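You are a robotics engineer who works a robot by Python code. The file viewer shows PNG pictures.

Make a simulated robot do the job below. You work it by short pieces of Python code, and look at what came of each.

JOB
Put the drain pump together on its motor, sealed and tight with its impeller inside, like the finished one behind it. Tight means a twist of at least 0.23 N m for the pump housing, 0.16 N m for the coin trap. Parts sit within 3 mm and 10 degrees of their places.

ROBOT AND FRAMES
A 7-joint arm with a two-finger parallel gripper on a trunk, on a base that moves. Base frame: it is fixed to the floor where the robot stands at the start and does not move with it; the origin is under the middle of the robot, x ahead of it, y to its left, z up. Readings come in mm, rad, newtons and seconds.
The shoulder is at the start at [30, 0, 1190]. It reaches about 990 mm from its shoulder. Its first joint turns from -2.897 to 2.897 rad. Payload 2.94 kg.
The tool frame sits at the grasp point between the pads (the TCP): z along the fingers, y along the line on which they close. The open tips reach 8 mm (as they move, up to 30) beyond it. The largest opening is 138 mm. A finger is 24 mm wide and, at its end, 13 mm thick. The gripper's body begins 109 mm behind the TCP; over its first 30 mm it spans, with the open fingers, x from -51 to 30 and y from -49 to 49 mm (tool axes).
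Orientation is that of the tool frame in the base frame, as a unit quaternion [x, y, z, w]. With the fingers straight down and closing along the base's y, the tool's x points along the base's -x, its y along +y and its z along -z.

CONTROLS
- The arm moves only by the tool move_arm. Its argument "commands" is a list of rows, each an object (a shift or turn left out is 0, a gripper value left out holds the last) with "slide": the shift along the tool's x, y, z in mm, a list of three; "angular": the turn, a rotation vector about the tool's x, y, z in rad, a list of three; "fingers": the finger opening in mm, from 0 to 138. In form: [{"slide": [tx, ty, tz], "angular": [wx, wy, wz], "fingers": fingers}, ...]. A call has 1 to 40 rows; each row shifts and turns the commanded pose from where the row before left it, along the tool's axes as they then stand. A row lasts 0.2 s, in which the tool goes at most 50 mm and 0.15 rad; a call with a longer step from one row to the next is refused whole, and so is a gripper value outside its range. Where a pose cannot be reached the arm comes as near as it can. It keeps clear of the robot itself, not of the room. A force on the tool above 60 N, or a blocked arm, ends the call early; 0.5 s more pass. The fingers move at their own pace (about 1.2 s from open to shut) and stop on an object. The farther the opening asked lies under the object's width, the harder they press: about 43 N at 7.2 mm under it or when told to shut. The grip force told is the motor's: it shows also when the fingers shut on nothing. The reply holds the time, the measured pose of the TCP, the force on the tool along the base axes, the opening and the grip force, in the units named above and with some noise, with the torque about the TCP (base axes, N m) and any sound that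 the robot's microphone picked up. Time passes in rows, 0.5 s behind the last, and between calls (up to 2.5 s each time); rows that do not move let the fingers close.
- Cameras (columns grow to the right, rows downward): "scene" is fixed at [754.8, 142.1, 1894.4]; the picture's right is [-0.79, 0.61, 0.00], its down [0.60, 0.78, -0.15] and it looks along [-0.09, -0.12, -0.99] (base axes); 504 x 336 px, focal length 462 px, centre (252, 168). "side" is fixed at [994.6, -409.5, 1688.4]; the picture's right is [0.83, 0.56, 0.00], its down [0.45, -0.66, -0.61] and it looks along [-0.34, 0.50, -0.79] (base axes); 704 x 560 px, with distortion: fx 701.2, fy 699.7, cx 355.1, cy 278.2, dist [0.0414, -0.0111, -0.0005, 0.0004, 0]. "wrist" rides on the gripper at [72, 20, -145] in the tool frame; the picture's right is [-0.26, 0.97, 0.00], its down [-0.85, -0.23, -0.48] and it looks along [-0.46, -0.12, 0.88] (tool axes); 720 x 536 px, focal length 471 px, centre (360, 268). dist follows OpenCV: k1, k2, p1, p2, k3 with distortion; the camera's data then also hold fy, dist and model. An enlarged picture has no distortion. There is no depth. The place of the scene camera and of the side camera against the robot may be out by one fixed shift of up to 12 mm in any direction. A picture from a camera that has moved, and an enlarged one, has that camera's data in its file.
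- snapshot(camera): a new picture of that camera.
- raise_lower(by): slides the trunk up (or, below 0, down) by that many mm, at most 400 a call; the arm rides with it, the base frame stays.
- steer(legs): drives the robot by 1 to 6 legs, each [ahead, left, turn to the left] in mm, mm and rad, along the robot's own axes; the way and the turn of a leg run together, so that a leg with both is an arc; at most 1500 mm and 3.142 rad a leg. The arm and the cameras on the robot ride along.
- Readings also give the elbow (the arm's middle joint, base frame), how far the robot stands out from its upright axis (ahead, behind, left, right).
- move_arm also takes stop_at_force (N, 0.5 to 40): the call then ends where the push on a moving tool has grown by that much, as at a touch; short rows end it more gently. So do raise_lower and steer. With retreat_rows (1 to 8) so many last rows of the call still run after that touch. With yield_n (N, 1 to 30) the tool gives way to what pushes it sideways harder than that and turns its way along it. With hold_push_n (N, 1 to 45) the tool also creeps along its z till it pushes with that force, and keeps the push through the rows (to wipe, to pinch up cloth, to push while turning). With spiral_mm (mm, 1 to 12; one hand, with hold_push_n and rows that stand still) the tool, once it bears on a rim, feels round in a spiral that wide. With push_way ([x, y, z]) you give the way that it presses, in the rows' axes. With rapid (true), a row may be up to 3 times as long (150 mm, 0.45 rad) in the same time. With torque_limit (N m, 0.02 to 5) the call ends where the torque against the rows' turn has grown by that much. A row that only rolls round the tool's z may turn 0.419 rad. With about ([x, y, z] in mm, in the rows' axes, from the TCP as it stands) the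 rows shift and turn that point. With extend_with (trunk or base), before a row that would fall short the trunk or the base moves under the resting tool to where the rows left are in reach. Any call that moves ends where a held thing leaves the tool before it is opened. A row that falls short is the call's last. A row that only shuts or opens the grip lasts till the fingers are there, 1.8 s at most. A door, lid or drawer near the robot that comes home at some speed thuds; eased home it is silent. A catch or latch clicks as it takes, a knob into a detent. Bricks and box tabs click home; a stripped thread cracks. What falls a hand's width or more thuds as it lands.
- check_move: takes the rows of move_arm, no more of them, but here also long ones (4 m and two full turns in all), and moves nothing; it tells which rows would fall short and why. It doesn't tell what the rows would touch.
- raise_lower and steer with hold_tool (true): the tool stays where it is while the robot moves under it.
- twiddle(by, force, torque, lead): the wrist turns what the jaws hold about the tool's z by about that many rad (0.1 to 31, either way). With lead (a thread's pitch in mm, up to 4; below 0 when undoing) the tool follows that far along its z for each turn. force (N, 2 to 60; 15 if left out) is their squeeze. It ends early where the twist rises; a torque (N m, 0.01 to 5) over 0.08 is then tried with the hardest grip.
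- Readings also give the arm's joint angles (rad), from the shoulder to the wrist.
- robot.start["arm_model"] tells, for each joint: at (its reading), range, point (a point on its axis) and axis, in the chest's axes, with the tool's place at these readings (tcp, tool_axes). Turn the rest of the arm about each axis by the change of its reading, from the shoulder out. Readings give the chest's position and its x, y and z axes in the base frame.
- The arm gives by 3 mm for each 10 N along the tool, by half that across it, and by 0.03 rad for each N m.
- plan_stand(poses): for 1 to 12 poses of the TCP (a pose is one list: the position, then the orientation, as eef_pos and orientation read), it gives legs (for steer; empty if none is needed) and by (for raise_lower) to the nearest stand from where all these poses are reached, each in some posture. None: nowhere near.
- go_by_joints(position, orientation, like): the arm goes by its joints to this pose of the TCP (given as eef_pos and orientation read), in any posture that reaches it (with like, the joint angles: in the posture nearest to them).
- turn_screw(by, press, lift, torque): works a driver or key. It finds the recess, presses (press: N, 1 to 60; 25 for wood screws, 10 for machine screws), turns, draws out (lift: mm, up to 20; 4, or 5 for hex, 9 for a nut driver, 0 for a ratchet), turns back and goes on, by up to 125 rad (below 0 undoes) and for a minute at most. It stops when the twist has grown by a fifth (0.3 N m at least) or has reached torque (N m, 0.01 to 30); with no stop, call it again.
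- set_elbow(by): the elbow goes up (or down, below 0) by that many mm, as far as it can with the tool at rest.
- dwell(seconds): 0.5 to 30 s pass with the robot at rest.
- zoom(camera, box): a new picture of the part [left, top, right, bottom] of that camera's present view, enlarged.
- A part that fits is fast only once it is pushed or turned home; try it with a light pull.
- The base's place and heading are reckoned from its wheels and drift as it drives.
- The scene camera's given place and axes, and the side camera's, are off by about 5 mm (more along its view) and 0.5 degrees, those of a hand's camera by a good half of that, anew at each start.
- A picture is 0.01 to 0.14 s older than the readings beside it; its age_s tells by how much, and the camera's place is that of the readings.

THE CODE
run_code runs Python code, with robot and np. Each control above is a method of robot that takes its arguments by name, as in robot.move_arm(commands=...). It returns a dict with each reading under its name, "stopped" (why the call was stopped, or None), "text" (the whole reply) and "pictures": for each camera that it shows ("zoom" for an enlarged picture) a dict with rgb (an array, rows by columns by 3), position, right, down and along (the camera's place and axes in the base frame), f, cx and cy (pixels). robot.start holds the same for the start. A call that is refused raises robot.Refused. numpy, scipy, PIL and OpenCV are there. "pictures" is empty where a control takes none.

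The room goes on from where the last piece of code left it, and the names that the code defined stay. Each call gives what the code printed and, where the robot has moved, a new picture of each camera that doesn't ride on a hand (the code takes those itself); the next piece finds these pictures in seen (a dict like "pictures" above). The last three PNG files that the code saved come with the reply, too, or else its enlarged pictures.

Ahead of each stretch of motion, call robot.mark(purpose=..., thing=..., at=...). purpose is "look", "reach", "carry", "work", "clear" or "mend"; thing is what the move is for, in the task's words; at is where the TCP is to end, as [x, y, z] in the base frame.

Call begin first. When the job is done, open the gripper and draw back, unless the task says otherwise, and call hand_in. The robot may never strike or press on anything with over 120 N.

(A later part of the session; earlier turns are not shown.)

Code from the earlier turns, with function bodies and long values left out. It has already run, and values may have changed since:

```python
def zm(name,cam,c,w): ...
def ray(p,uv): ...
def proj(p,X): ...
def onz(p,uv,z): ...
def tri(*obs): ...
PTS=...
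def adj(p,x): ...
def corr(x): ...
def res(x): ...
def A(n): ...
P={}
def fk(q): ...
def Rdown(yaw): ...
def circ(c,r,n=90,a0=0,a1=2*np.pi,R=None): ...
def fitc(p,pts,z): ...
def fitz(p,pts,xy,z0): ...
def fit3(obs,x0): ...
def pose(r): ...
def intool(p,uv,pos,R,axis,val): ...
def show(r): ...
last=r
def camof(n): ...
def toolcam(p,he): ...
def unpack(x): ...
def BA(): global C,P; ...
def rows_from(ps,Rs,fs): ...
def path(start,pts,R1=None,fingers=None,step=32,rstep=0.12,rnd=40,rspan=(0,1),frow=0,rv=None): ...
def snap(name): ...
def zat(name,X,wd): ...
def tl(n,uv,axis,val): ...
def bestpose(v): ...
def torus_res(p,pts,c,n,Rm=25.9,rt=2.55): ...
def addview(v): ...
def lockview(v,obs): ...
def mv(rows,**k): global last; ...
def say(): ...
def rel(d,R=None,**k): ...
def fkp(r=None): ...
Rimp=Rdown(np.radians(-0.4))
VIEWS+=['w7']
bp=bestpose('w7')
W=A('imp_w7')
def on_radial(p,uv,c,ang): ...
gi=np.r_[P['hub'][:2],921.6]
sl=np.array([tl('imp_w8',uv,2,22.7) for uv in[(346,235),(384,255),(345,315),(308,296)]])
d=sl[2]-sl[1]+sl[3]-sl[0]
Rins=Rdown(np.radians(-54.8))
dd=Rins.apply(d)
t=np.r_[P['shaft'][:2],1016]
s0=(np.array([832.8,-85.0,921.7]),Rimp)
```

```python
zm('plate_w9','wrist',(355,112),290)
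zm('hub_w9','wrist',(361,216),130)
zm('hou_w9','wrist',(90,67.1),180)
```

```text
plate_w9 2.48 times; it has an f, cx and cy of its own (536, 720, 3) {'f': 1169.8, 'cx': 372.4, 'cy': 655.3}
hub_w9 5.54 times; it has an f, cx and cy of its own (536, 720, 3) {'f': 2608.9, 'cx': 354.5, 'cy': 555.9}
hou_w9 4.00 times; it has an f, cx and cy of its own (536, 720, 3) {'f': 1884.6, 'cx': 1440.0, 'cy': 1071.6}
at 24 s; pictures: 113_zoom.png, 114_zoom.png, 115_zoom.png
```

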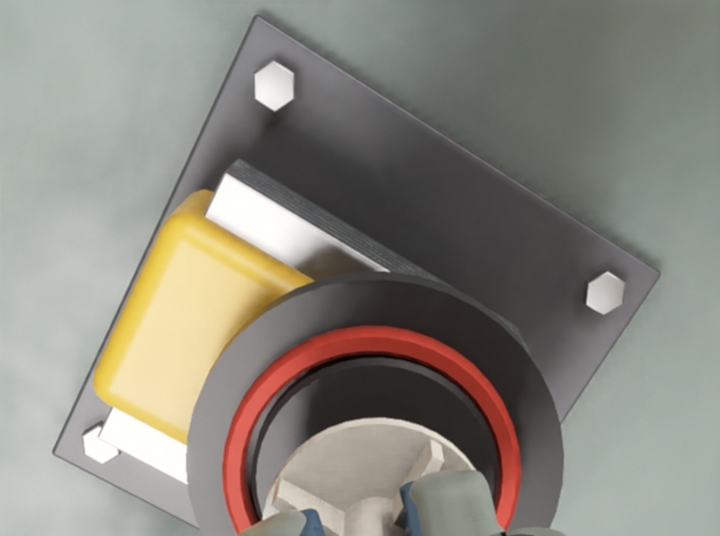

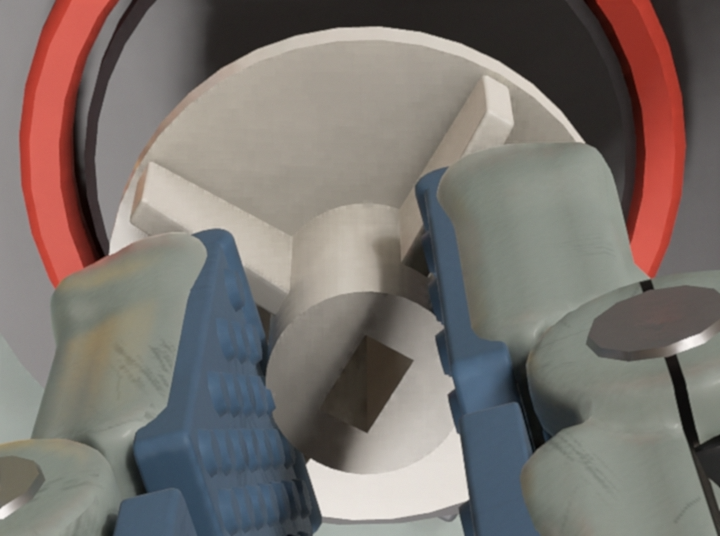

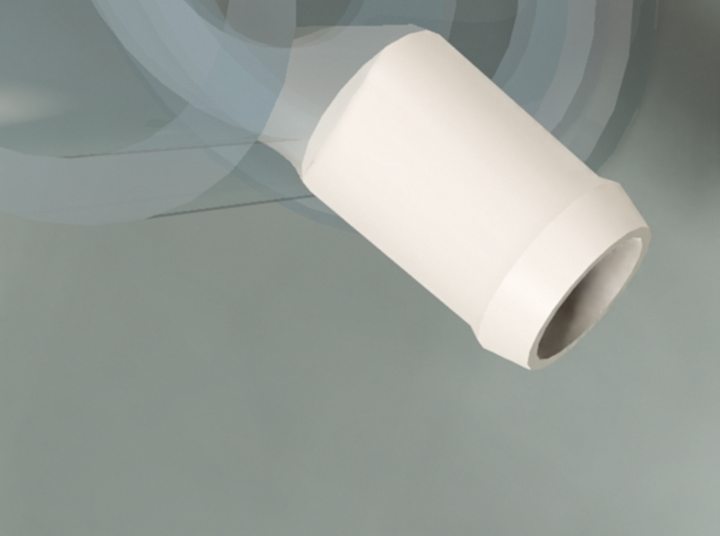

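```python
VIEWS+=['w9']
for k,uv in {'mcT':(256,14),'mcR':(661,274),'mcL':(53,453),'mbT':(274.5,86),'mbR':(605.5,293.5)}.items():PTS[k].append(('plate_w9',uv))
for k,uv in {'blk1':(360,384),'blk2':(346,402),'blk3':(418.5,433.5),'blk4':(434.5,414.5)}.items():PTS[k].append(('full_w9',uv))
PTS['hub9']=[('hub_w9',(367.3,384)),('imp9_side',(383,198))]
BA()
W=A('hub_w9');S=A('imp9_side')
print('disc top',fit3([(W,[(360,40),(240,70),(150,165),(500,70),(380,520)]),(S,[(234,255),(300,347),(375,368),(450,345)])],[869,80,976,19.5]))
print('disc bot',fit3([(W,[(360,26),(240,57),(500,59)]),(S,[(300,360),(375,381),(450,356)])],[869,80,973,19.5]))
W2=A('imp_w9')
print('spigot',fit3([(W2,[(360,82),(216,215),(502,205)]),(S,[(196,335),(340,471),(480,365),(240,427)])],[869,80,952,22]))
print('flange',fit3([(A('plate_w9'),[(187,450),(564,455),(375,278),(240,335)]),(S,[(102,350),(563,390),(330,563),(150,490),(500,510)])],[869,80,947,36]))
sl=np.array([onz(W,uv,P['hub9'][2]) for uv in[(367,335),(413.5,361),(366.5,433),(321,408)]]);d=sl[2]-sl[1]+sl[3]-sl[0];print('slot',np.degrees(np.arctan2(d[1],d[0])))
v=[onz(W,(495,120),P['hub9'][2]-9),onz(W,(135,212),P['hub9'][2]-9),onz(S,(297,312),P['hub9'][2]-9),onz(S,(474,305),P['hub9'][2]-9)];print(np.array(v))
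for a,b in((0,2),(1,3),(0,3),(1,2)):d=v[a]-v[b];print(np.degrees(np.arctan2(d[1],d[0])),np.linalg.norm(d))
print(bestpose('w9')[0])
```

```text
cost 68.56775064138758 tip [-0.89 -1.74]
side [-8.99 -1.35 -7.42] [-0.21  0.    0.14]
scene [-5.15  0.3   2.22] [-0.21 -0.56 -0.25]
he [ 0.85 -1.49  0.87] [-0.3   0.09  0.24]
w0 [-5.8  -4.12 -1.2 ] [ 0.29  0.14 -0.37]
w1 [-0.88 -1.34 -0.52] [ 0.32  0.09 -0.23]
w2 [-1.15 -1.02 -1.3 ] [ 0.38  0.05 -0.16]
w3 [-1.39 -0.86 -1.47] [ 0.38  0.06 -0.15]
w4 [-0.86 -1.43 -1.32] [ 0.38  0.02 -0.17]
w7 [ 0.2  -1.91 -0.28] [ 0.29  0.05 -0.26]
w9 [-1.49 -0.61 -0.42] [ 0.19 -0.22 -0.23]
shaft [869.23  80.96 965.36] [0.12 0.23 0.19 0.27]
hub [832.77 -84.95 898.96] [0.08 0.23 0.06 0.15 0.17 0.23]
mcL [801.13  37.61 881.48] [0.26 0.2  0.26 0.44 0.12 0.5  0.23]
mcB [903.49  19.36 882.18] [0.01 0.54 0.4  0.36 0.44]
mcR [923.12 126.91 882.38] [0.3  0.4  0.31 0.2  0.25 0.13]
mcT [820.67 145.67 882.2 ] [0.17 0.08 0.09 0.14]
blk1 [927.73 -79.8  886.23] [0.54 0.48 0.36 0.5  0.17 0.18 0.16 1.13]
blk2 [ 923.73 -103.15  885.5 ] [0.34 0.33 0.23 0.2  0.09 0.02 0.45 0.31]
blk3 [ 990.07 -115.41  886.11] [0.28 0.03 0.1  0.24 0.06 0.49 0.29]
blk4 [994.14 -91.94 886.19] [0.21 0.26 0.11 0.21 0.11 0.37 0.38]
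ring [957.69 -86.53 888.37] [0.27 0.24 0.24]
trapbar [594.37 166.62 940.3 ] [0.15 0.26 0.19]
part [712.22 118.73 909.04] [0.26 0.21 0.38 0.6 ]
hub9 [869.59  80.77 993.91] [0.05 0.05]
disc top (array([869.58,  80.69, 976.96,  19.39]), np.float64(0.7281328531537028))
disc bot (array([869.71,  81.23, 971.4 ,  18.5 ]), np.float64(0.16573361226979344))
spigot (array([869.59,  80.82, 951.78,  22.16]), np.float64(0.23573306835331564))
flange (array([869.26,  80.74, 945.84,  36.  ]), np.float64(1.6702898942315159))
slot -100.5412326561492
[[872.66  98.95 984.91]
 [851.04  84.03 984.91]
 [866.83  61.18 984.91]
 [888.23  77.38 984.91]]
81.21988416870911 38.22184828821017
169.85622218420457 37.78516188075107
125.81457355550586 26.604852246730665
124.64394630485764 27.77966856414192
[ 869.38   81.27 1015.51]
at 24 s; pictures: none, as the robot has not moved
```

```python
robot.mark(purpose='carry',thing='impeller',at=[869.2,81.3,994])
z0=fkp()[0]
mv([rel([-0.2,0.1,-3]),rel([0,0,-3])]+[rel([0,0,-2])]*8,stop_at_force=7)
print(fkp()[0]-z0)
zat('imp10_side',P['shaft']+[0,0,0],90)
```

```text
time: 25.9; eef_pos: [869.5, 82.2, 994.1]; orientation: [0.46, 0.888, 0.0, 0.001]; force: [0.5, 0.5, 0.8]; ft_torque: [-0.02, 0.03, 0.0]; gripper_width: 14.0; grasp_force: 27.2; joint angles: [0.051, 0.894, 0.021, 1.129, -0.021, 1.117, 0.927]; joints allow a turn about the tool's z of: [2.443, -4.363]
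[ -0.2   -0.18 -20.86]
imp10_side 7.87 times; it has an f, cx and cy of its own (563, 704, 3) {'f': 5515.2, 'cx': -833.9, 'cy': -88.2}
at 26 s; pictures: scene, side, imp10_side.png
```

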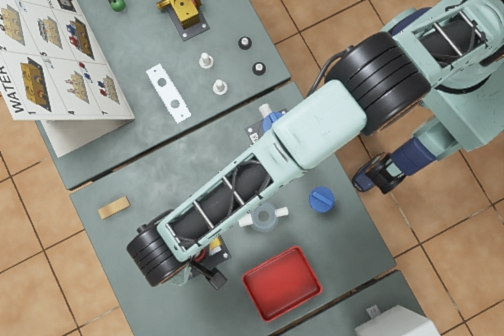

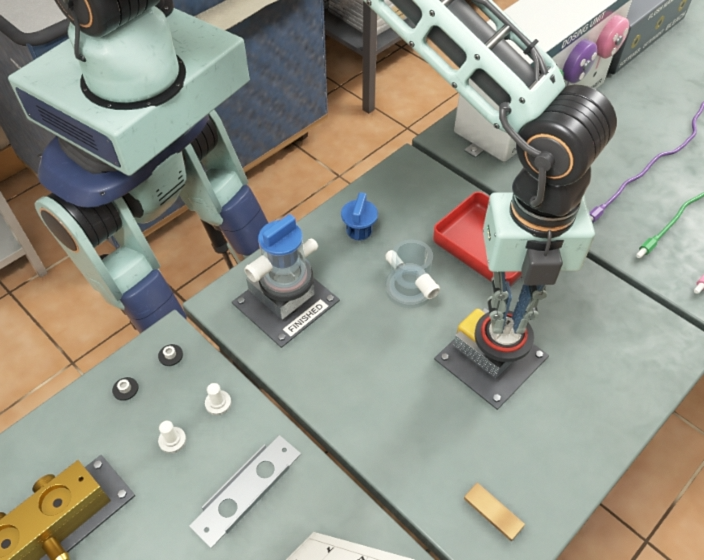

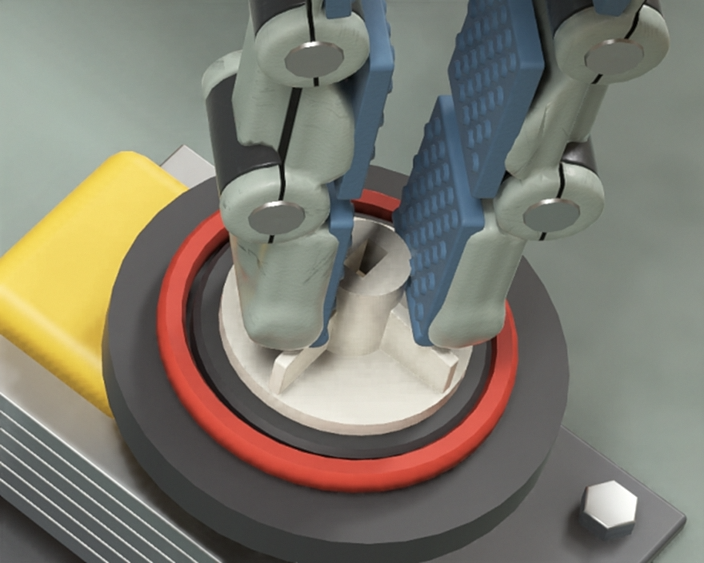

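```python
robot.mark(purpose='work',thing='impeller',at=[869.2,81.3,993])
mv([{}]*5,hold_push_n=16)
print(fkp()[0]-z0)
zat('imp11_side',P['shaft']+[0,0,0],90)
```

```text
time: 27.0; eef_pos: [869.5, 82.2, 993.9]; orientation: [0.461, 0.887, 0.001, 0.004]; force: [-1.8, 0.1, 14.6]; mean force: [-1.21, 0.12, 12.42]; ft_torque: [0.0, 0.03, 0.02]; gripper_width: 14.0; grasp_force: 26.9; joint angles: [0.051, 0.897, 0.021, 1.127, -0.019, 1.112, 0.925]; joints allow a turn about the tool's z of: [2.443, -4.363]
[  1.38   0.25 -21.49]
imp11_side 7.87 times; it has an f, cx and cy of its own (563, 704, 3) {'f': 5515.2, 'cx': -833.9, 'cy': -88.2}
at 27 s; pictures: scene, side, imp11_side.png
```

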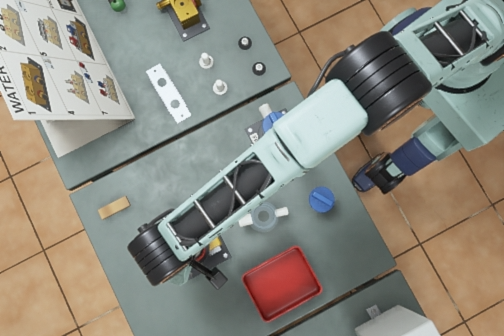

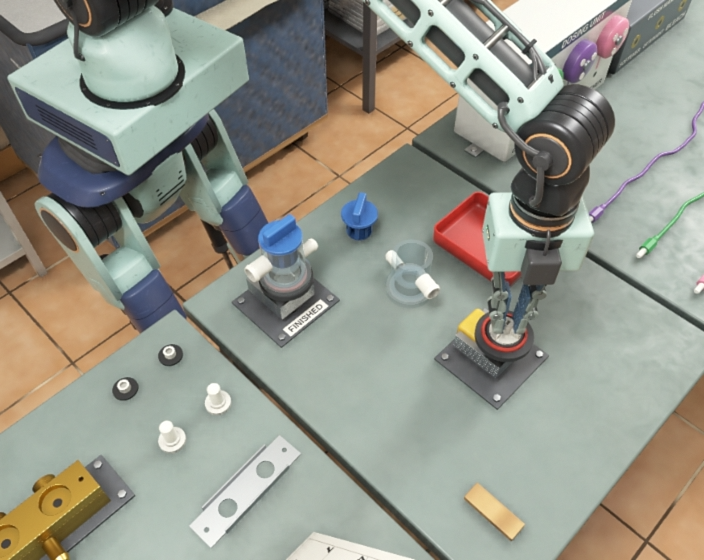

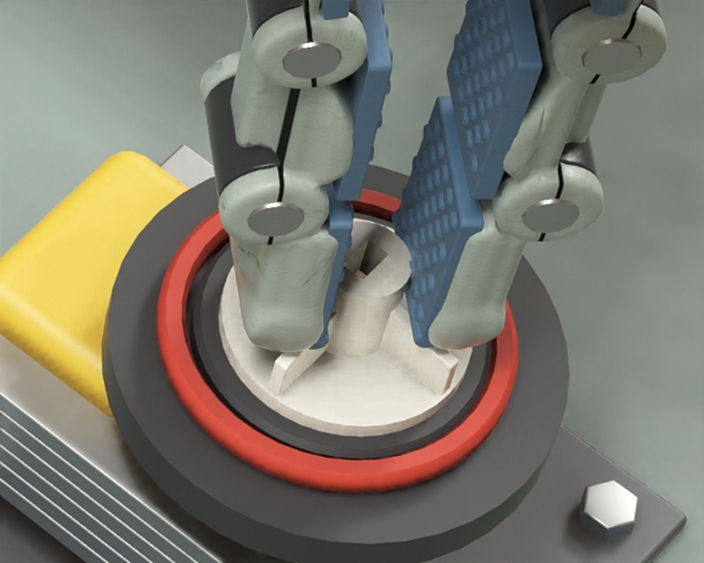

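```python
S=A('imp11_side');xy=P['shaft'][:2]+[0.2,-0.1]
print('disc top',fitz(S,[(220,315),(280,400),(360,425),(440,397)],xy,955),'disc bot',fitz(S,[(280,412),(360,437),(440,408),(232,360)],xy,952))
print('hub top',fitz(S,[(411,262),(370,297),(370,221),(345,288)],xy,972))
robot.mark(purpose='work',thing='impeller',at=[869.2,81.3,995])
mv([rel([0,0,2.5]),rel([0,0,2]),rel([0,0,1.2]),{},{},{}])
print(fkp()[0]-z0)
zat('imp12_side',P['shaft']+[0,0,0],90)
```

```text
disc top (array([955.61,  19.5 ]), np.float64(0.22139720253231232)) disc bot (array([952.22,  19.33]), np.float64(0.47724670584479156))
hub top (array([972.6,   7. ]), np.float64(0.2535445272962491))
time: 28.3; eef_pos: [869.6, 82.2, 993.9]; orientation: [0.462, 0.887, 0.0, 0.002]; force: [-1.4, -1.7, 6.9]; mean force: [-1.82, -0.98, 6.73]; ft_torque: [-0.02, -0.02, 0.03]; gripper_width: 14.0; grasp_force: 27.3; joint angles: [0.049, 0.897, 0.019, 1.126, -0.021, 1.115, 0.927]; joints allow a turn about the tool's z of: [2.443, -4.363]
[  0.94  -0.06 -21.07]
imp12_side 7.87 times; it has an f, cx and cy of its own (563, 704, 3) {'f': 5515.2, 'cx': -833.9, 'cy': -88.2}
at 28 s; pictures: scene, side, imp12_side.png
```

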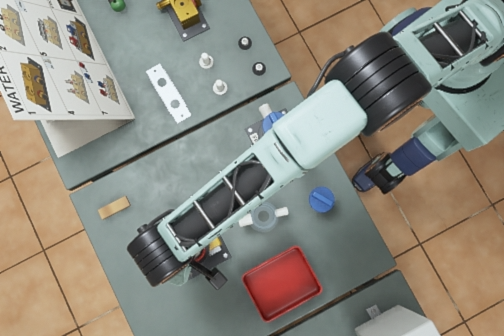

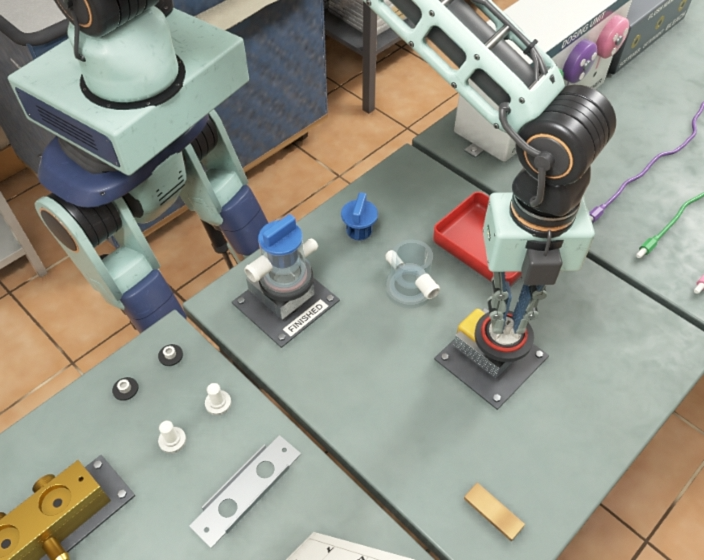

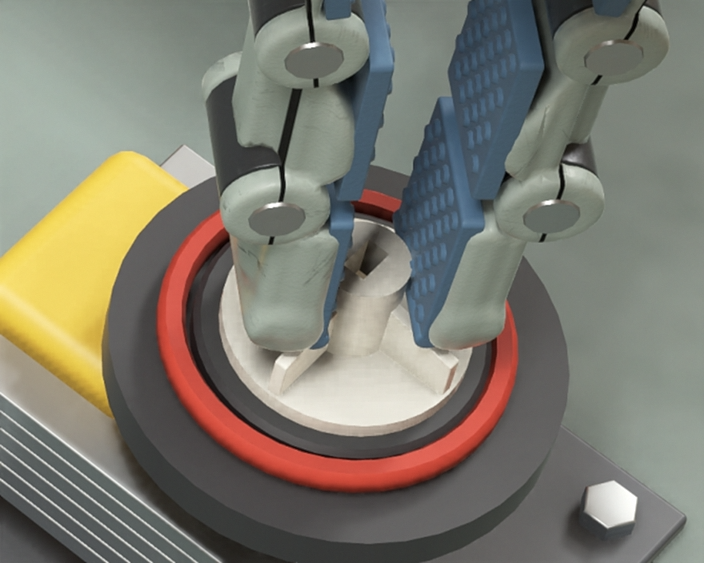

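```python
mv([rel([0,0,2.2]),rel([0,0,2]),rel([0,0,1.2]),{},{},{}])
print(fkp()[0]-z0)
zat('imp13_side',P['shaft']+[0,0,0],90)
```

```text
time: 29.6; eef_pos: [868.2, 81.9, 996.2]; orientation: [0.46, 0.888, 0.0, 0.001]; force: [1.1, 0.3, -0.7]; mean force: [-0.26, -0.06, -0.08]; ft_torque: [0.0, -0.01, 0.03]; gripper_width: 14.0; grasp_force: 27.0; joint angles: [0.051, 0.892, 0.019, 1.127, -0.019, 1.119, 0.925]; joints allow a turn about the tool's z of: [2.443, -4.363]
[  0.4   -0.83 -17.54]
imp13_side 7.87 times; it has an f, cx and cy of its own (563, 704, 3) {'f': 5515.2, 'cx': -833.9, 'cy': -88.2}
at 30 s; pictures: scene, side, imp13_side.png
```

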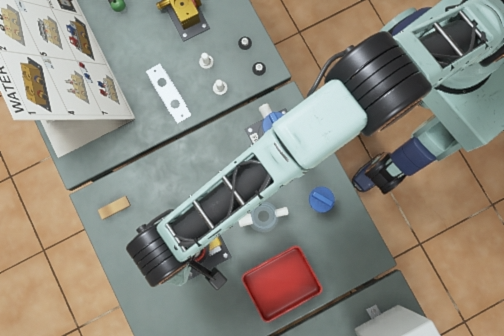

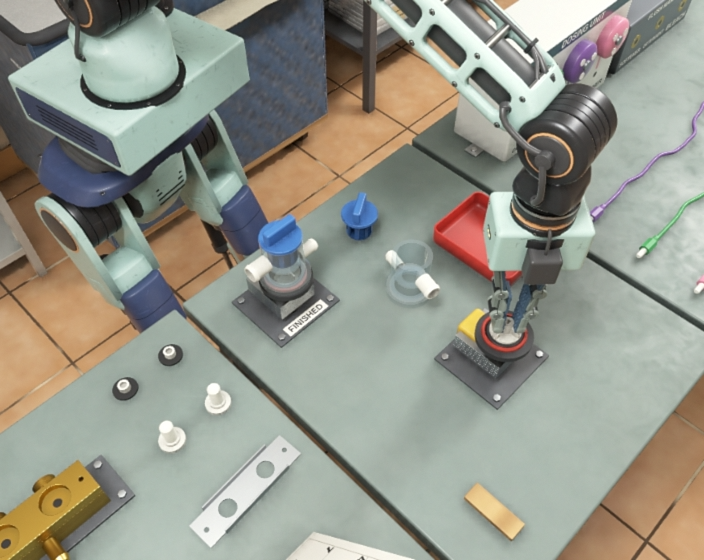

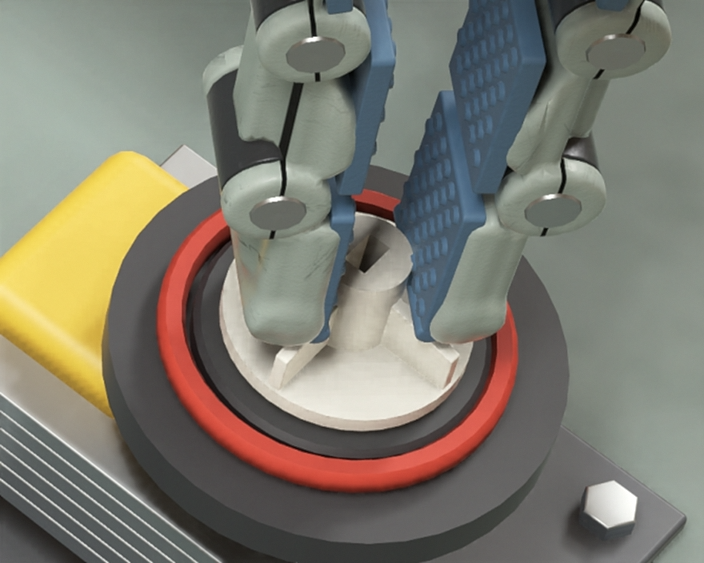

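```python
robot.mark(purpose='work',thing='impeller',at=[869.2,81.3,993])
mv([rel([0,0,-2])]+[{}]*6,hold_push_n=27)
print(fkp()[0]-z0,last.keys())
zat('imp14_side',P['shaft']+[0,0,0],90)
zat('fin2_side',np.array([591,-1,965]),90)
```

```text
time: 31.2; eef_pos: [867.9, 81.8, 994.1]; orientation: [0.46, 0.888, 0.002, 0.006]; force: [-2.5, 0.0, 27.2]; mean force: [-3.14, -0.01, 23.32]; ft_torque: [0.0, 0.14, 0.03]; gripper_width: 14.0; grasp_force: 26.9; joint angles: [0.049, 0.899, 0.017, 1.129, -0.017, 1.107, 0.925]; joints allow a turn about the tool's z of: [2.443, -4.363]
[  1.52  -0.17 -22.73] dict_keys(['stopped', 'text', 'time', 'eef_pos', 'orientation', 'force', 'mean force', 'ft_torque', 'gripper_width', 'grasp_force', 'joint angles', 'elbow', "joints allow a turn about the tool's z of", 'trunk travel left (down, up)', 'robot x, y, heading', 'stands out', 'chest position', 'chest axes', 'pictures'])
imp14_side 7.87 times; it has an f, cx and cy of its own (563, 704, 3) {'f': 5515.2, 'cx': -833.9, 'cy': -88.2}
fin2_side 7.83 times; it has an f, cx and cy of its own (563, 704, 3) {'f': 5490.6, 'cx': 902.8, 'cy': 365.3}
at 31 s; pictures: scene, side, imp14_side.png, fin2_side.png
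```

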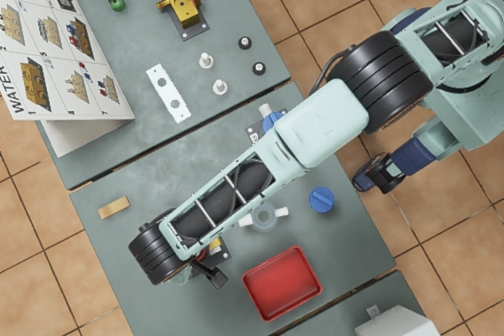

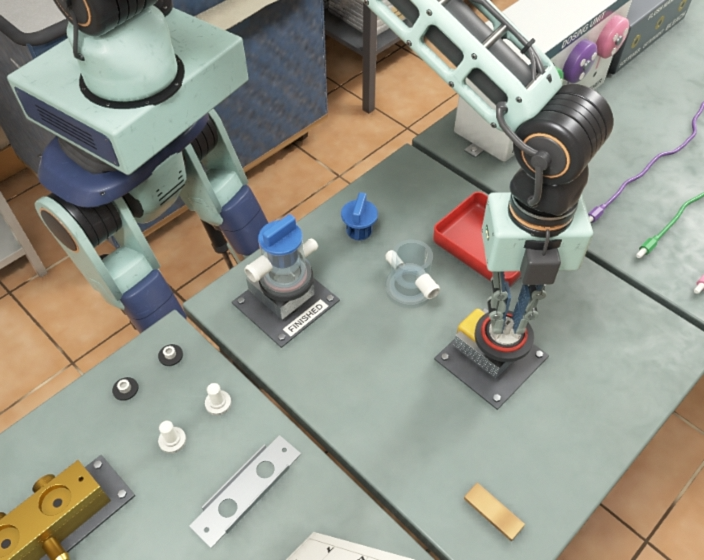

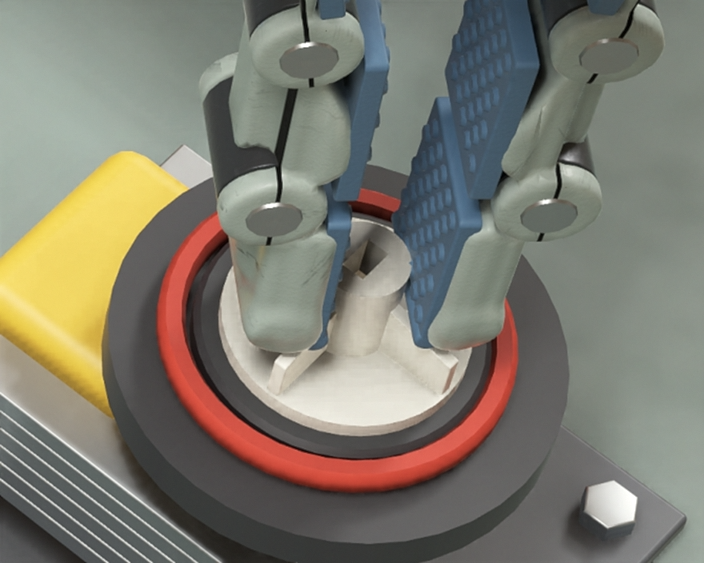

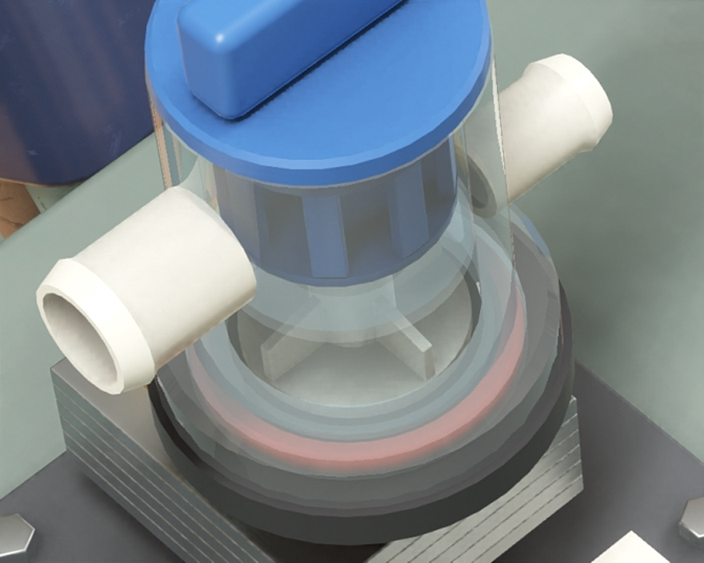

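```python
off=np.mean([P['m'+k]-P['f'+k] for k in('cL','cB','cR','cT','bL','bB','bR','bT')],0);FC=P['shaft']-off;print('finished centre',FC)
print('fin vane tips',on_radial(A('fin2_side'),(427,348),FC,np.radians(-10)),'ours',on_radial(A('imp14_side'),(453,359),P['shaft'],np.radians(-10)))
robot.mark(purpose='clear',thing='impeller',at=[865,82,1020])
mv([rel([0,0,6]),rel([0,0,5.5]),{},{'fingers':28}])
zat('imp15_side',P['shaft'],90)
S=A('hou2_side');W=A('hou_w0');W1=A('hou_w1')
print('hou top',fit3([(S,[(241,143),(352,54),(467,143),(355,228)]),(W,[(437,317),(528,378),(410,467)]),(W1,[(268,335),(466,338),(365,247),(367,428)])],[712,118,952,21]))
a=tri((S,(506,411)),(A('hou_scene'),(101,204)),(A('hou_w9'),(590,298)));b=tri((W,(420,31)),(A('hou_scene'),(406,134)),(W1,(400,30)));d=a[0]-b[0];print(a,b,(a[0]+b[0])/2,np.degrees(np.arctan2(d[1],d[0])))
HC=np.array([712.3,118.7]);Rh=Rdown(np.radians(-24.2))
gh=np.r_[HC,957]
robot.mark(purpose='reach',thing='pump housing',at=gh.tolist())
s0=(fkp()[0]+[0.7,-0.6,0],Rins)
mv(path(s0,[s0[0]+[0,0,36],gh+[0,0,70],gh+[0,0,38]],Rh,fingers=74,frow=2,step=24,rnd=35,rspan=(0.12,0.85))+[{}])
snap('w10');zat('hou_w10',np.r_[HC,945],360);zat('hou10_side',np.r_[HC,935],120)
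```

```text
finished centre [590.12  -0.77 965.43]
fin vane tips (np.float64(19.139230494483375), np.float64(963.6749921423635)) ours (np.float64(18.81428926753237), np.float64(964.005330448709))
time: 32.3; eef_pos: [868.9, 81.3, 992.3]; orientation: [0.461, 0.887, -0.003, 0.0]; force: [-0.7, -0.8, 5.3]; mean force: [-0.37, 0.39, 5.89]; ft_torque: [-0.03, 0.07, 0.01]; gripper_width: 28.0; grasp_force: 0.0; joint angles: [0.047, 0.902, 0.016, 1.121, -0.017, 1.121, 0.925]; joints allow a turn about the tool's z of: [2.443, -4.363]
imp15_side 7.87 times; it has an f, cx and cy of its own (563, 704, 3) {'f': 5515.2, 'cx': -833.9, 'cy': -88.2}
hou top (array([712.32, 118.6 , 953.75,  21.15]), np.float64(1.658516543559962))
(array([760.98,  96.7 , 929.31]), array([0.16, 0.25, 0.15])) (array([664.32, 140.45, 900.43]), array([0.1 , 0.11, 0.17])) [712.65 118.57 914.87] -24.351453972970855
time: 35.1; eef_pos: [712.3, 119.3, 993.1]; orientation: [0.209, 0.978, -0.002, -0.001]; force: [0.4, -0.5, -0.4]; ft_torque: [0.03, -0.01, 0.0]; gripper_width: 73.5; grasp_force: 0.0; joint angles: [0.077, 0.508, 0.127, 1.852, -0.091, 0.791, 0.52]; joints allow a turn about the tool's z of: [3.316, -4.363]
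hou_w10 2.00 times; it has an f, cx and cy of its own (536, 720, 3) {'f': 942.3, 'cx': 354.0, 'cy': 386.2}
hou10_side 5.88 times; it has an f, cx and cy of its own (563, 704, 3) {'f': 4120.7, 'cx': 21.6, 'cy': 366.9}
at 35 s; pictures: scene, side, w10.png, hou_w10.png, hou10_side.png
```

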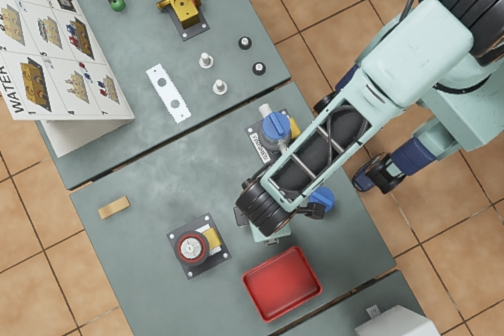

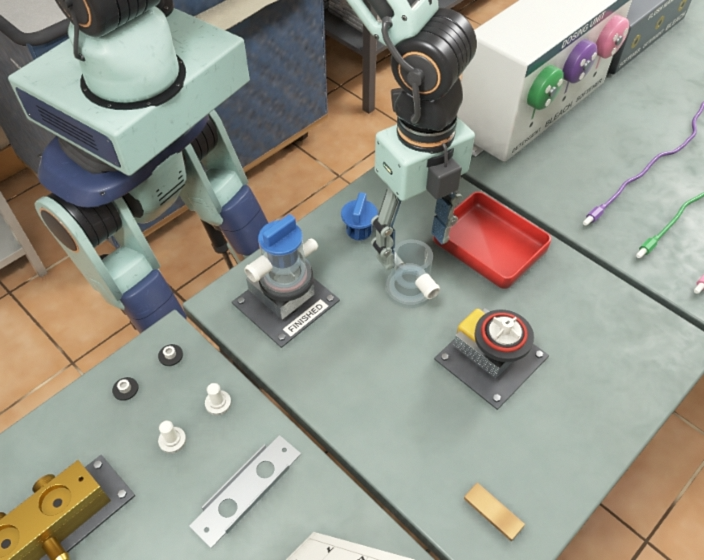

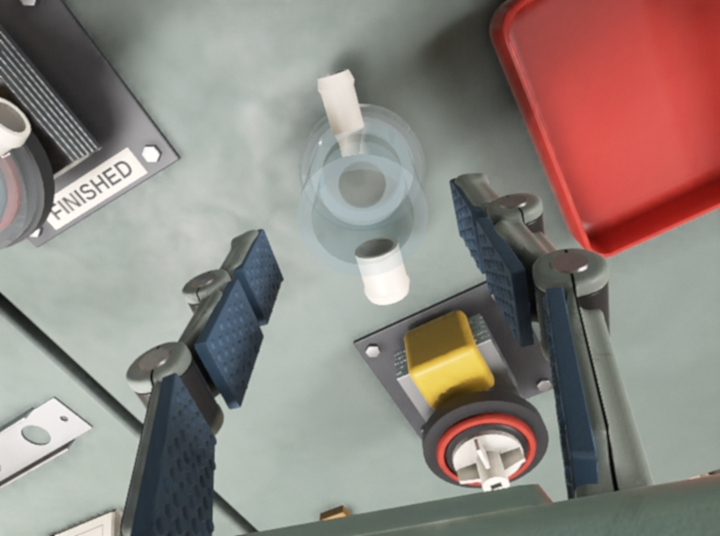

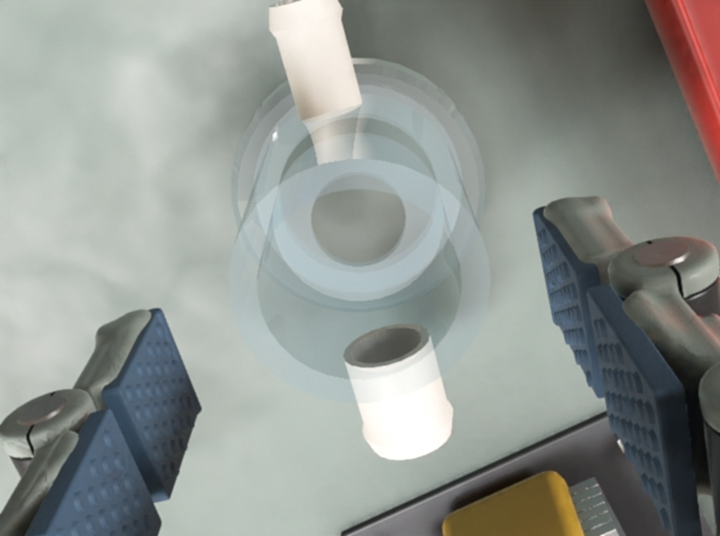

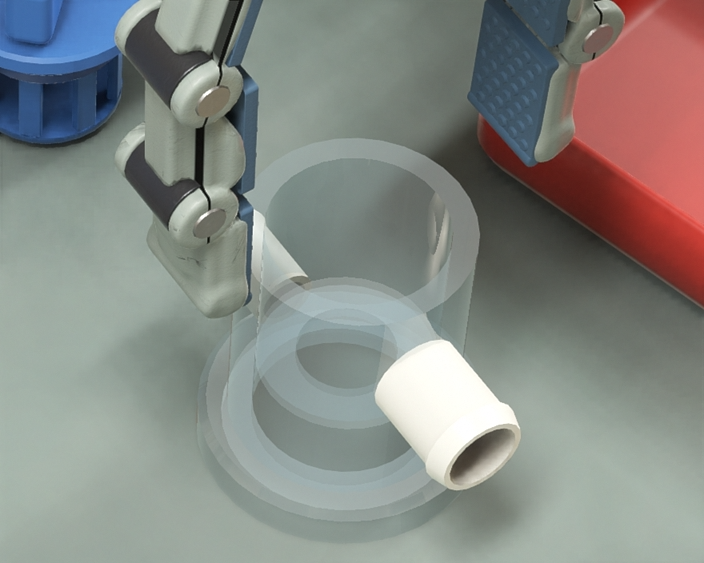

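```python
lockview('w10',[('full_w10',(151,153.5),P['fbR']),('full_w10',(179,158),P['fcR']),('full_w10',(373,352.5),P['mbL']),('full_w10',(353.5,343),P['mcL']),('hou_w10',(358.5,220),P['part'])])
W=A('hou_w10');S=A('hou10_side')
print('top out',fit3([(W,[(228,290),(358,159),(491,282),(300,385)]),(S,[(355,138),(480,232),(358,326)])],[712,118,953,26.5]))
print('top in',fit3([(W,[(257,288),(461,284),(335,379),(360,189)]),(S,[(355,158),(452,232),(358,304),(264,232)])],[712,118,953,21]))
bp=bestpose('w10');print(bp[0],bp[1].as_quat().round(4).tolist(),fkp()[0])
zat('mot10_side',P['shaft']-[0,0,8],90);zat('mot10_scene',P['shaft']-[0,0,8],80)
```

```text
lock w10 [-0.34  0.38 -0.6 ] [-0.04  0.01  0.02] 13.460875676916842
top out (array([712.41, 118.65, 953.89,  27.34]), np.float64(0.5424278849001247))
top in (array([712.52, 118.11, 954.7 ,  21.38]), np.float64(0.1938199987007323))
[712.15 118.32 993.18] [0.2085, 0.978, -0.0016, -0.0018] [710.93 118.65 992.19]
mot10_side 7.86 times; it has an f, cx and cy of its own (563, 704, 3) {'f': 5512.7, 'cx': -824.9, 'cy': -116.0}
mot10_scene 6.30 times; it has an f, cx and cy of its own (336, 504, 3) {'f': 2907.9, 'cx': 636.9, 'cy': -338.8}
at 35 s; pictures: mot10_side.png, mot10_scene.png
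```

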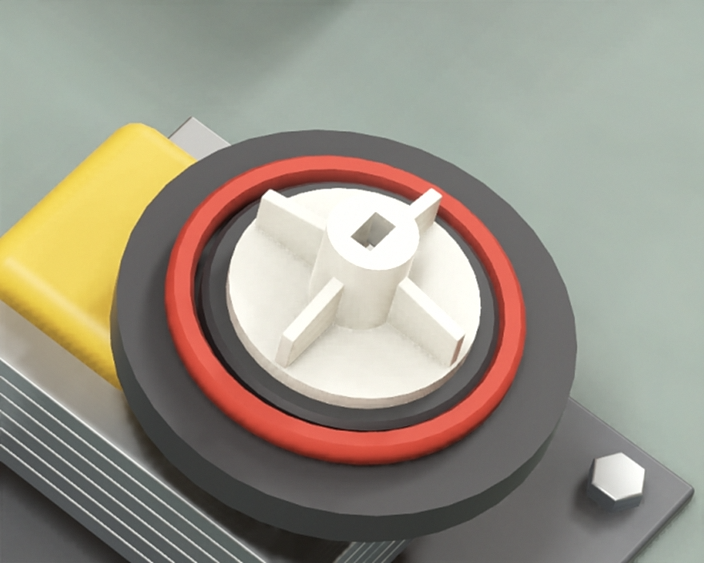

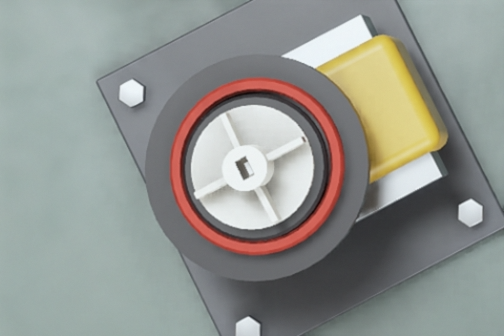

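```python
gh=np.array([712.4,118.6,957])
robot.mark(purpose='reach',thing='pump housing',at=gh.tolist())
mv(path(bp,[gh],Rh,step=12)+[{},{'fingers':49.5}])
print(fkp()[0])
snap('w11');zat('hou_w11',np.r_[HC,940],340);zat('hou11_side',np.r_[HC,930],120)
```

```text
time: 37.6; eef_pos: [712.3, 118.6, 957.6]; orientation: [0.211, 0.977, 0.002, 0.001]; force: [-0.1, -0.2, 0.2]; mean force: [-0.03, 0.18, 0.1]; ft_torque: [0.04, 0.01, -0.01]; gripper_width: 54.6; grasp_force: 24.6; joint angles: [0.075, 0.572, 0.12, 1.871, -0.096, 0.702, 0.52]; joints allow a turn about the tool's z of: [3.316, -4.363]
[711.77 118.51 956.77]
hou_w11 2.12 times; it has an f, cx and cy of its own (536, 720, 3) {'f': 997.7, 'cx': 354.1, 'cy': 326.6}
hou11_side 5.87 times; it has an f, cx and cy of its own (563, 704, 3) {'f': 4118.0, 'cx': 22.9, 'cy': 353.5}
at 38 s; pictures: scene, side, w11.png, hou_w11.png, hou11_side.png
```

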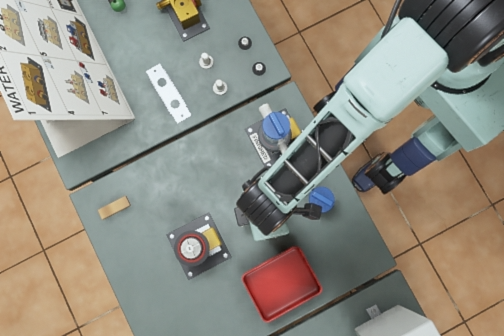

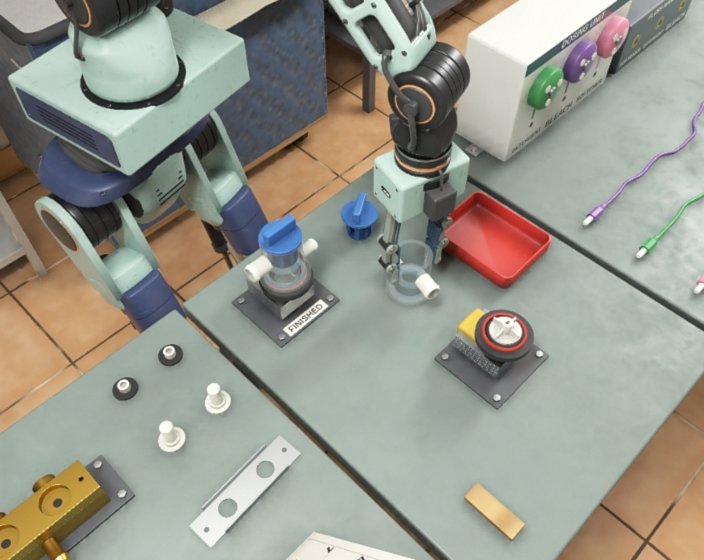

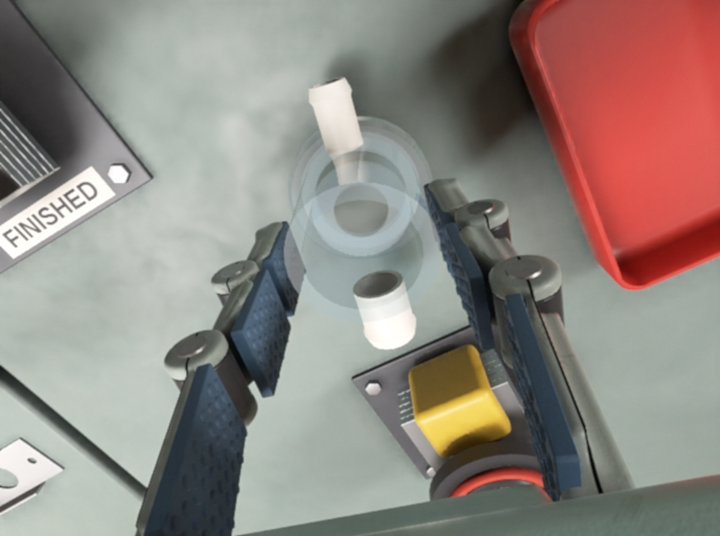

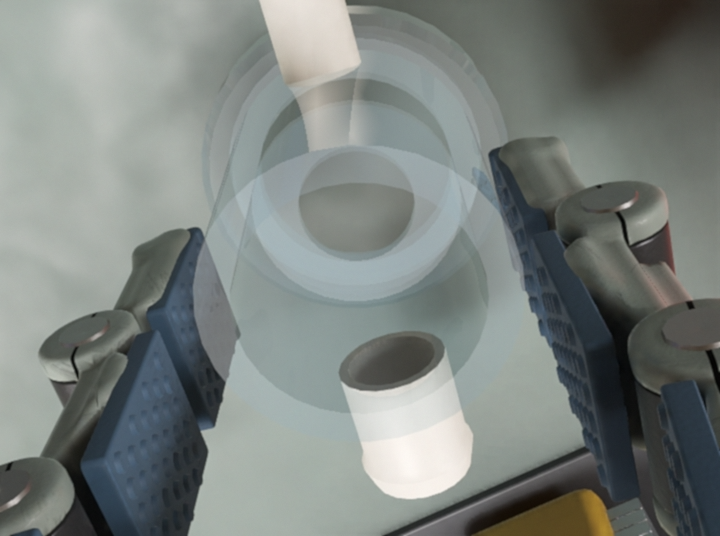

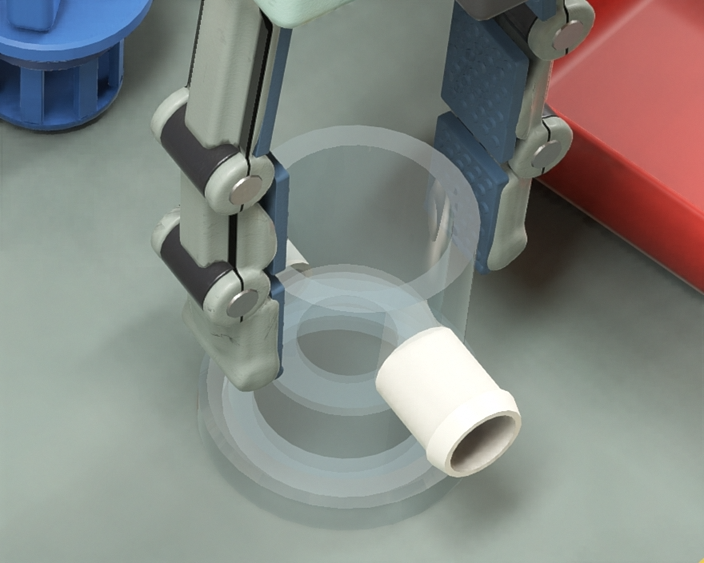

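```python
MC=np.array([869.4,80.85])
Re=Rdown(np.radians(-10))
t=np.r_[MC,1046]
robot.mark(purpose='carry',thing='pump housing',at=[t[0],t[1],1027])
s0=(np.array([712.3,118.5,957.2]),Rh)
mv(path(s0,[s0[0]+[0,0,118],t+[0,0,28],t],Re,step=26,rnd=50,rspan=(0.15,0.85))+[{},{}])
print(t,fkp()[0])
snap('w12');zat('hou_w12',np.r_[MC,975],260);zat('hou12_side',np.r_[MC,990],140)
```

```text
time: 40.9; eef_pos: [869.8, 80.4, 1047.3]; orientation: [0.088, 0.996, -0.002, -0.001]; force: [-0.1, -0.1, -0.6]; mean force: [0.16, 0.25, -0.56]; ft_torque: [-0.01, 0.0, 0.02]; gripper_width: 54.6; grasp_force: 24.9; joint angles: [0.115, 0.846, 0.147, 1.07, -0.12, 1.232, 0.197]; joints allow a turn about the tool's z of: [3.142, -3.491]
[ 869.4    80.85 1046.  ] [ 868.85   81.58 1047.17]
hou_w12 2.77 times; it has an f, cx and cy of its own (536, 720, 3) {'f': 1304.4, 'cx': 352.2, 'cy': 474.5}
hou12_side 5.05 times; it has an f, cx and cy of its own (563, 704, 3) {'f': 3540.5, 'cx': -427.0, 'cy': 101.0}
at 41 s; pictures: scene, side, w12.png, hou_w12.png, hou12_side.png
```

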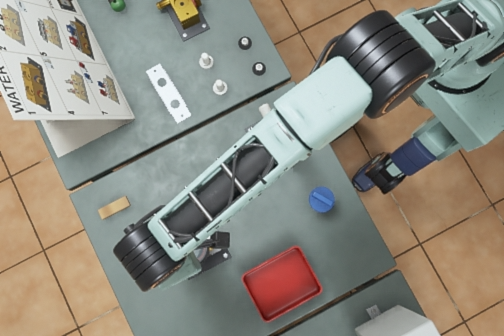

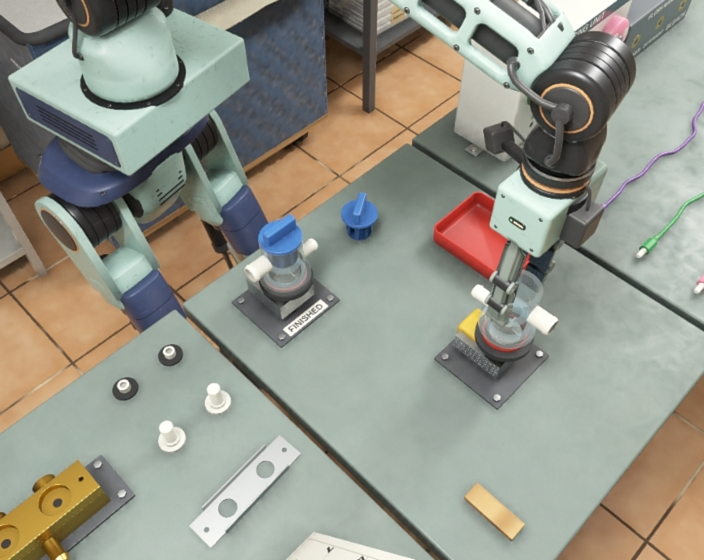

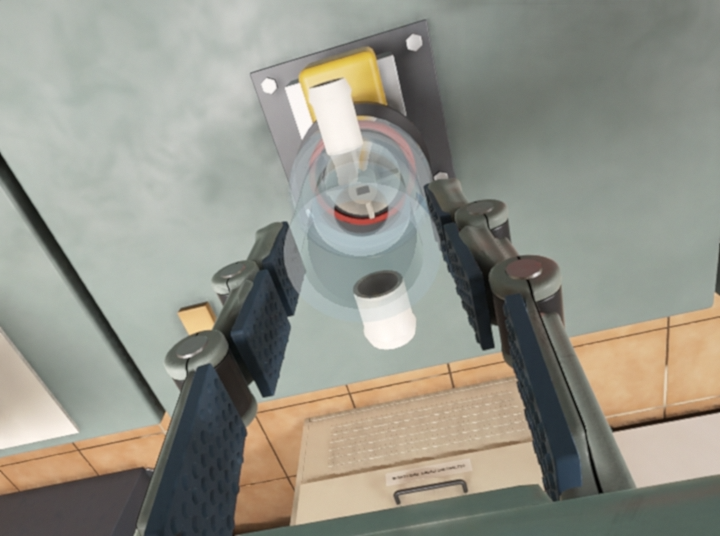

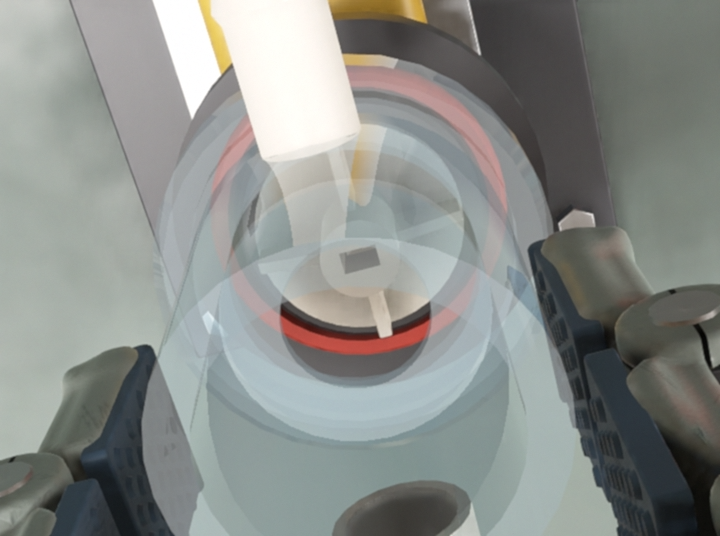

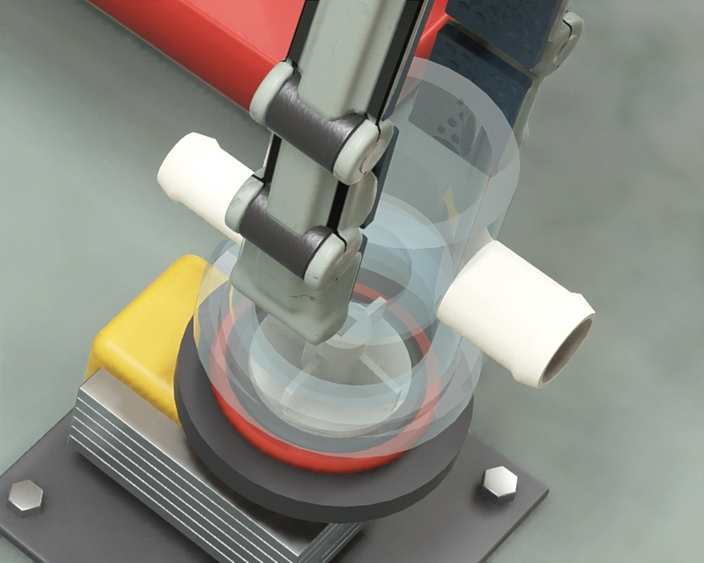

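```python
lockview('w11',[('full_w11',(119,173),P['fbR']),('full_w11',(151.5,179),P['fcR']),('full_w11',(373,390),P['mbL']),('full_w11',(351,379),P['mcL']),('hou_w11',(357,206),P['part'])])
lockview('w12',[('full_w12',(269,86.5),P['mbL']),('full_w12',(414.5,43),P['mbT']),('full_w12',(250,72.5),P['mcL']),('full_w12',(428,19),P['mcT']),('hou_w12',(360.5,259.5),np.r_[MC,972.7])])
b11=bestpose('w11');b12=bestpose('w12');print(b11[0],b12[0],b12[1].as_quat().round(4).tolist())
for z in(878.4,909,954):
    x=b11[1].inv().apply(np.array([712.35,118.7,z])-b11[0]);print(z,x,b12[0]+b12[1].apply(x))
S=A('hou12_side');W=A('hou_w12')
print('top',fit3([(S,[(425,58),(520,160),(435,249),(490,222),(490,88)]),(W,[(355,239),(142,430),(190,310),(500,285)])],[869,81,1043,27.3]))
print('top11',fit3([(A('hou11_side'),[(357,126),(481,220),(360,313)]),(A('hou_w11'),[(357,146),(193,295),(230,200),(467,181)])],[712,118,953,27.3]))
print('port end',on_radial(S,(567,351),np.r_[MC,0],np.radians(-10)),onz(S,(567,351),929.3+b12[0][2]-b11[0][2]))
```

```text
lock w11 [0.13 0.07 0.05] [-0.06 -0.01  0.11] 25.300764352450837
lock w12 [ 0.55 -0.42 -0.29] [-0.07 -0.01  0.08] 25.39127138090536
[712.36 118.58 957.73] [ 869.56   79.99 1045.84] [0.0879, 0.9961, -0.0017, -0.0004]
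878.4 [-0.11 -0.18 79.33] [869.54  79.53 966.52]
909 [-0.04 -0.07 48.73] [869.54  79.75 997.12]
954 [0.05 0.09 3.73] [ 869.52   80.08 1042.12]
top (array([ 869.58,   80.13, 1044.53,   27.6 ]), np.float64(1.0704645815905884))
top11 (array([712.6 , 118.23, 954.2 ,  27.49]), np.float64(0.14643621898910908))
port end (np.float64(52.87786959730204), np.float64(1016.9439581610029)) [ 921.52   71.32 1017.42]
at 41 s; pictures: none, as the robot has not moved
```

```python
robot.mark(purpose='carry',thing='pump housing',at=[869.4,80.9,1027])
z0=fkp()[0]
mv([rel([-0.1,0.9,-3]),rel([0,0,-3]),rel([0,0,-3])]+[rel([0,0,-2])]*8,stop_at_force=6)
print(fkp()[0]-z0)
snap('w13');zat('hou_w13',np.r_[MC,965],260);zat('hou13_side',np.r_[MC,980],130)
```

```text
time: 43.6; eef_pos: [869.4, 81.9, 1029.9]; orientation: [0.089, 0.996, 0.0, 0.002]; force: [0.3, 0.4, 0.1]; ft_torque: [0.06, -0.02, 0.03]; gripper_width: 54.6; grasp_force: 24.4; joint angles: [0.136, 0.866, 0.185, 1.094, -0.152, 1.192, 0.216]; joints allow a turn about the tool's z of: [3.142, -3.491]; stopped in row 11: the force on the tool changed by as much as was asked; the commanded pose now lies on the row's line, as far along as the tool got
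[  0.11   0.55 -19.14]
hou_w13 2.77 times; it has an f, cx and cy of its own (536, 720, 3) {'f': 1304.7, 'cx': 361.7, 'cy': 457.0}
hou13_side 5.44 times; it has an f, cx and cy of its own (563, 704, 3) {'f': 3817.5, 'cx': -480.5, 'cy': 61.4}
at 44 s; pictures: scene, side, w13.png, hou_w13.png, hou13_side.png
```

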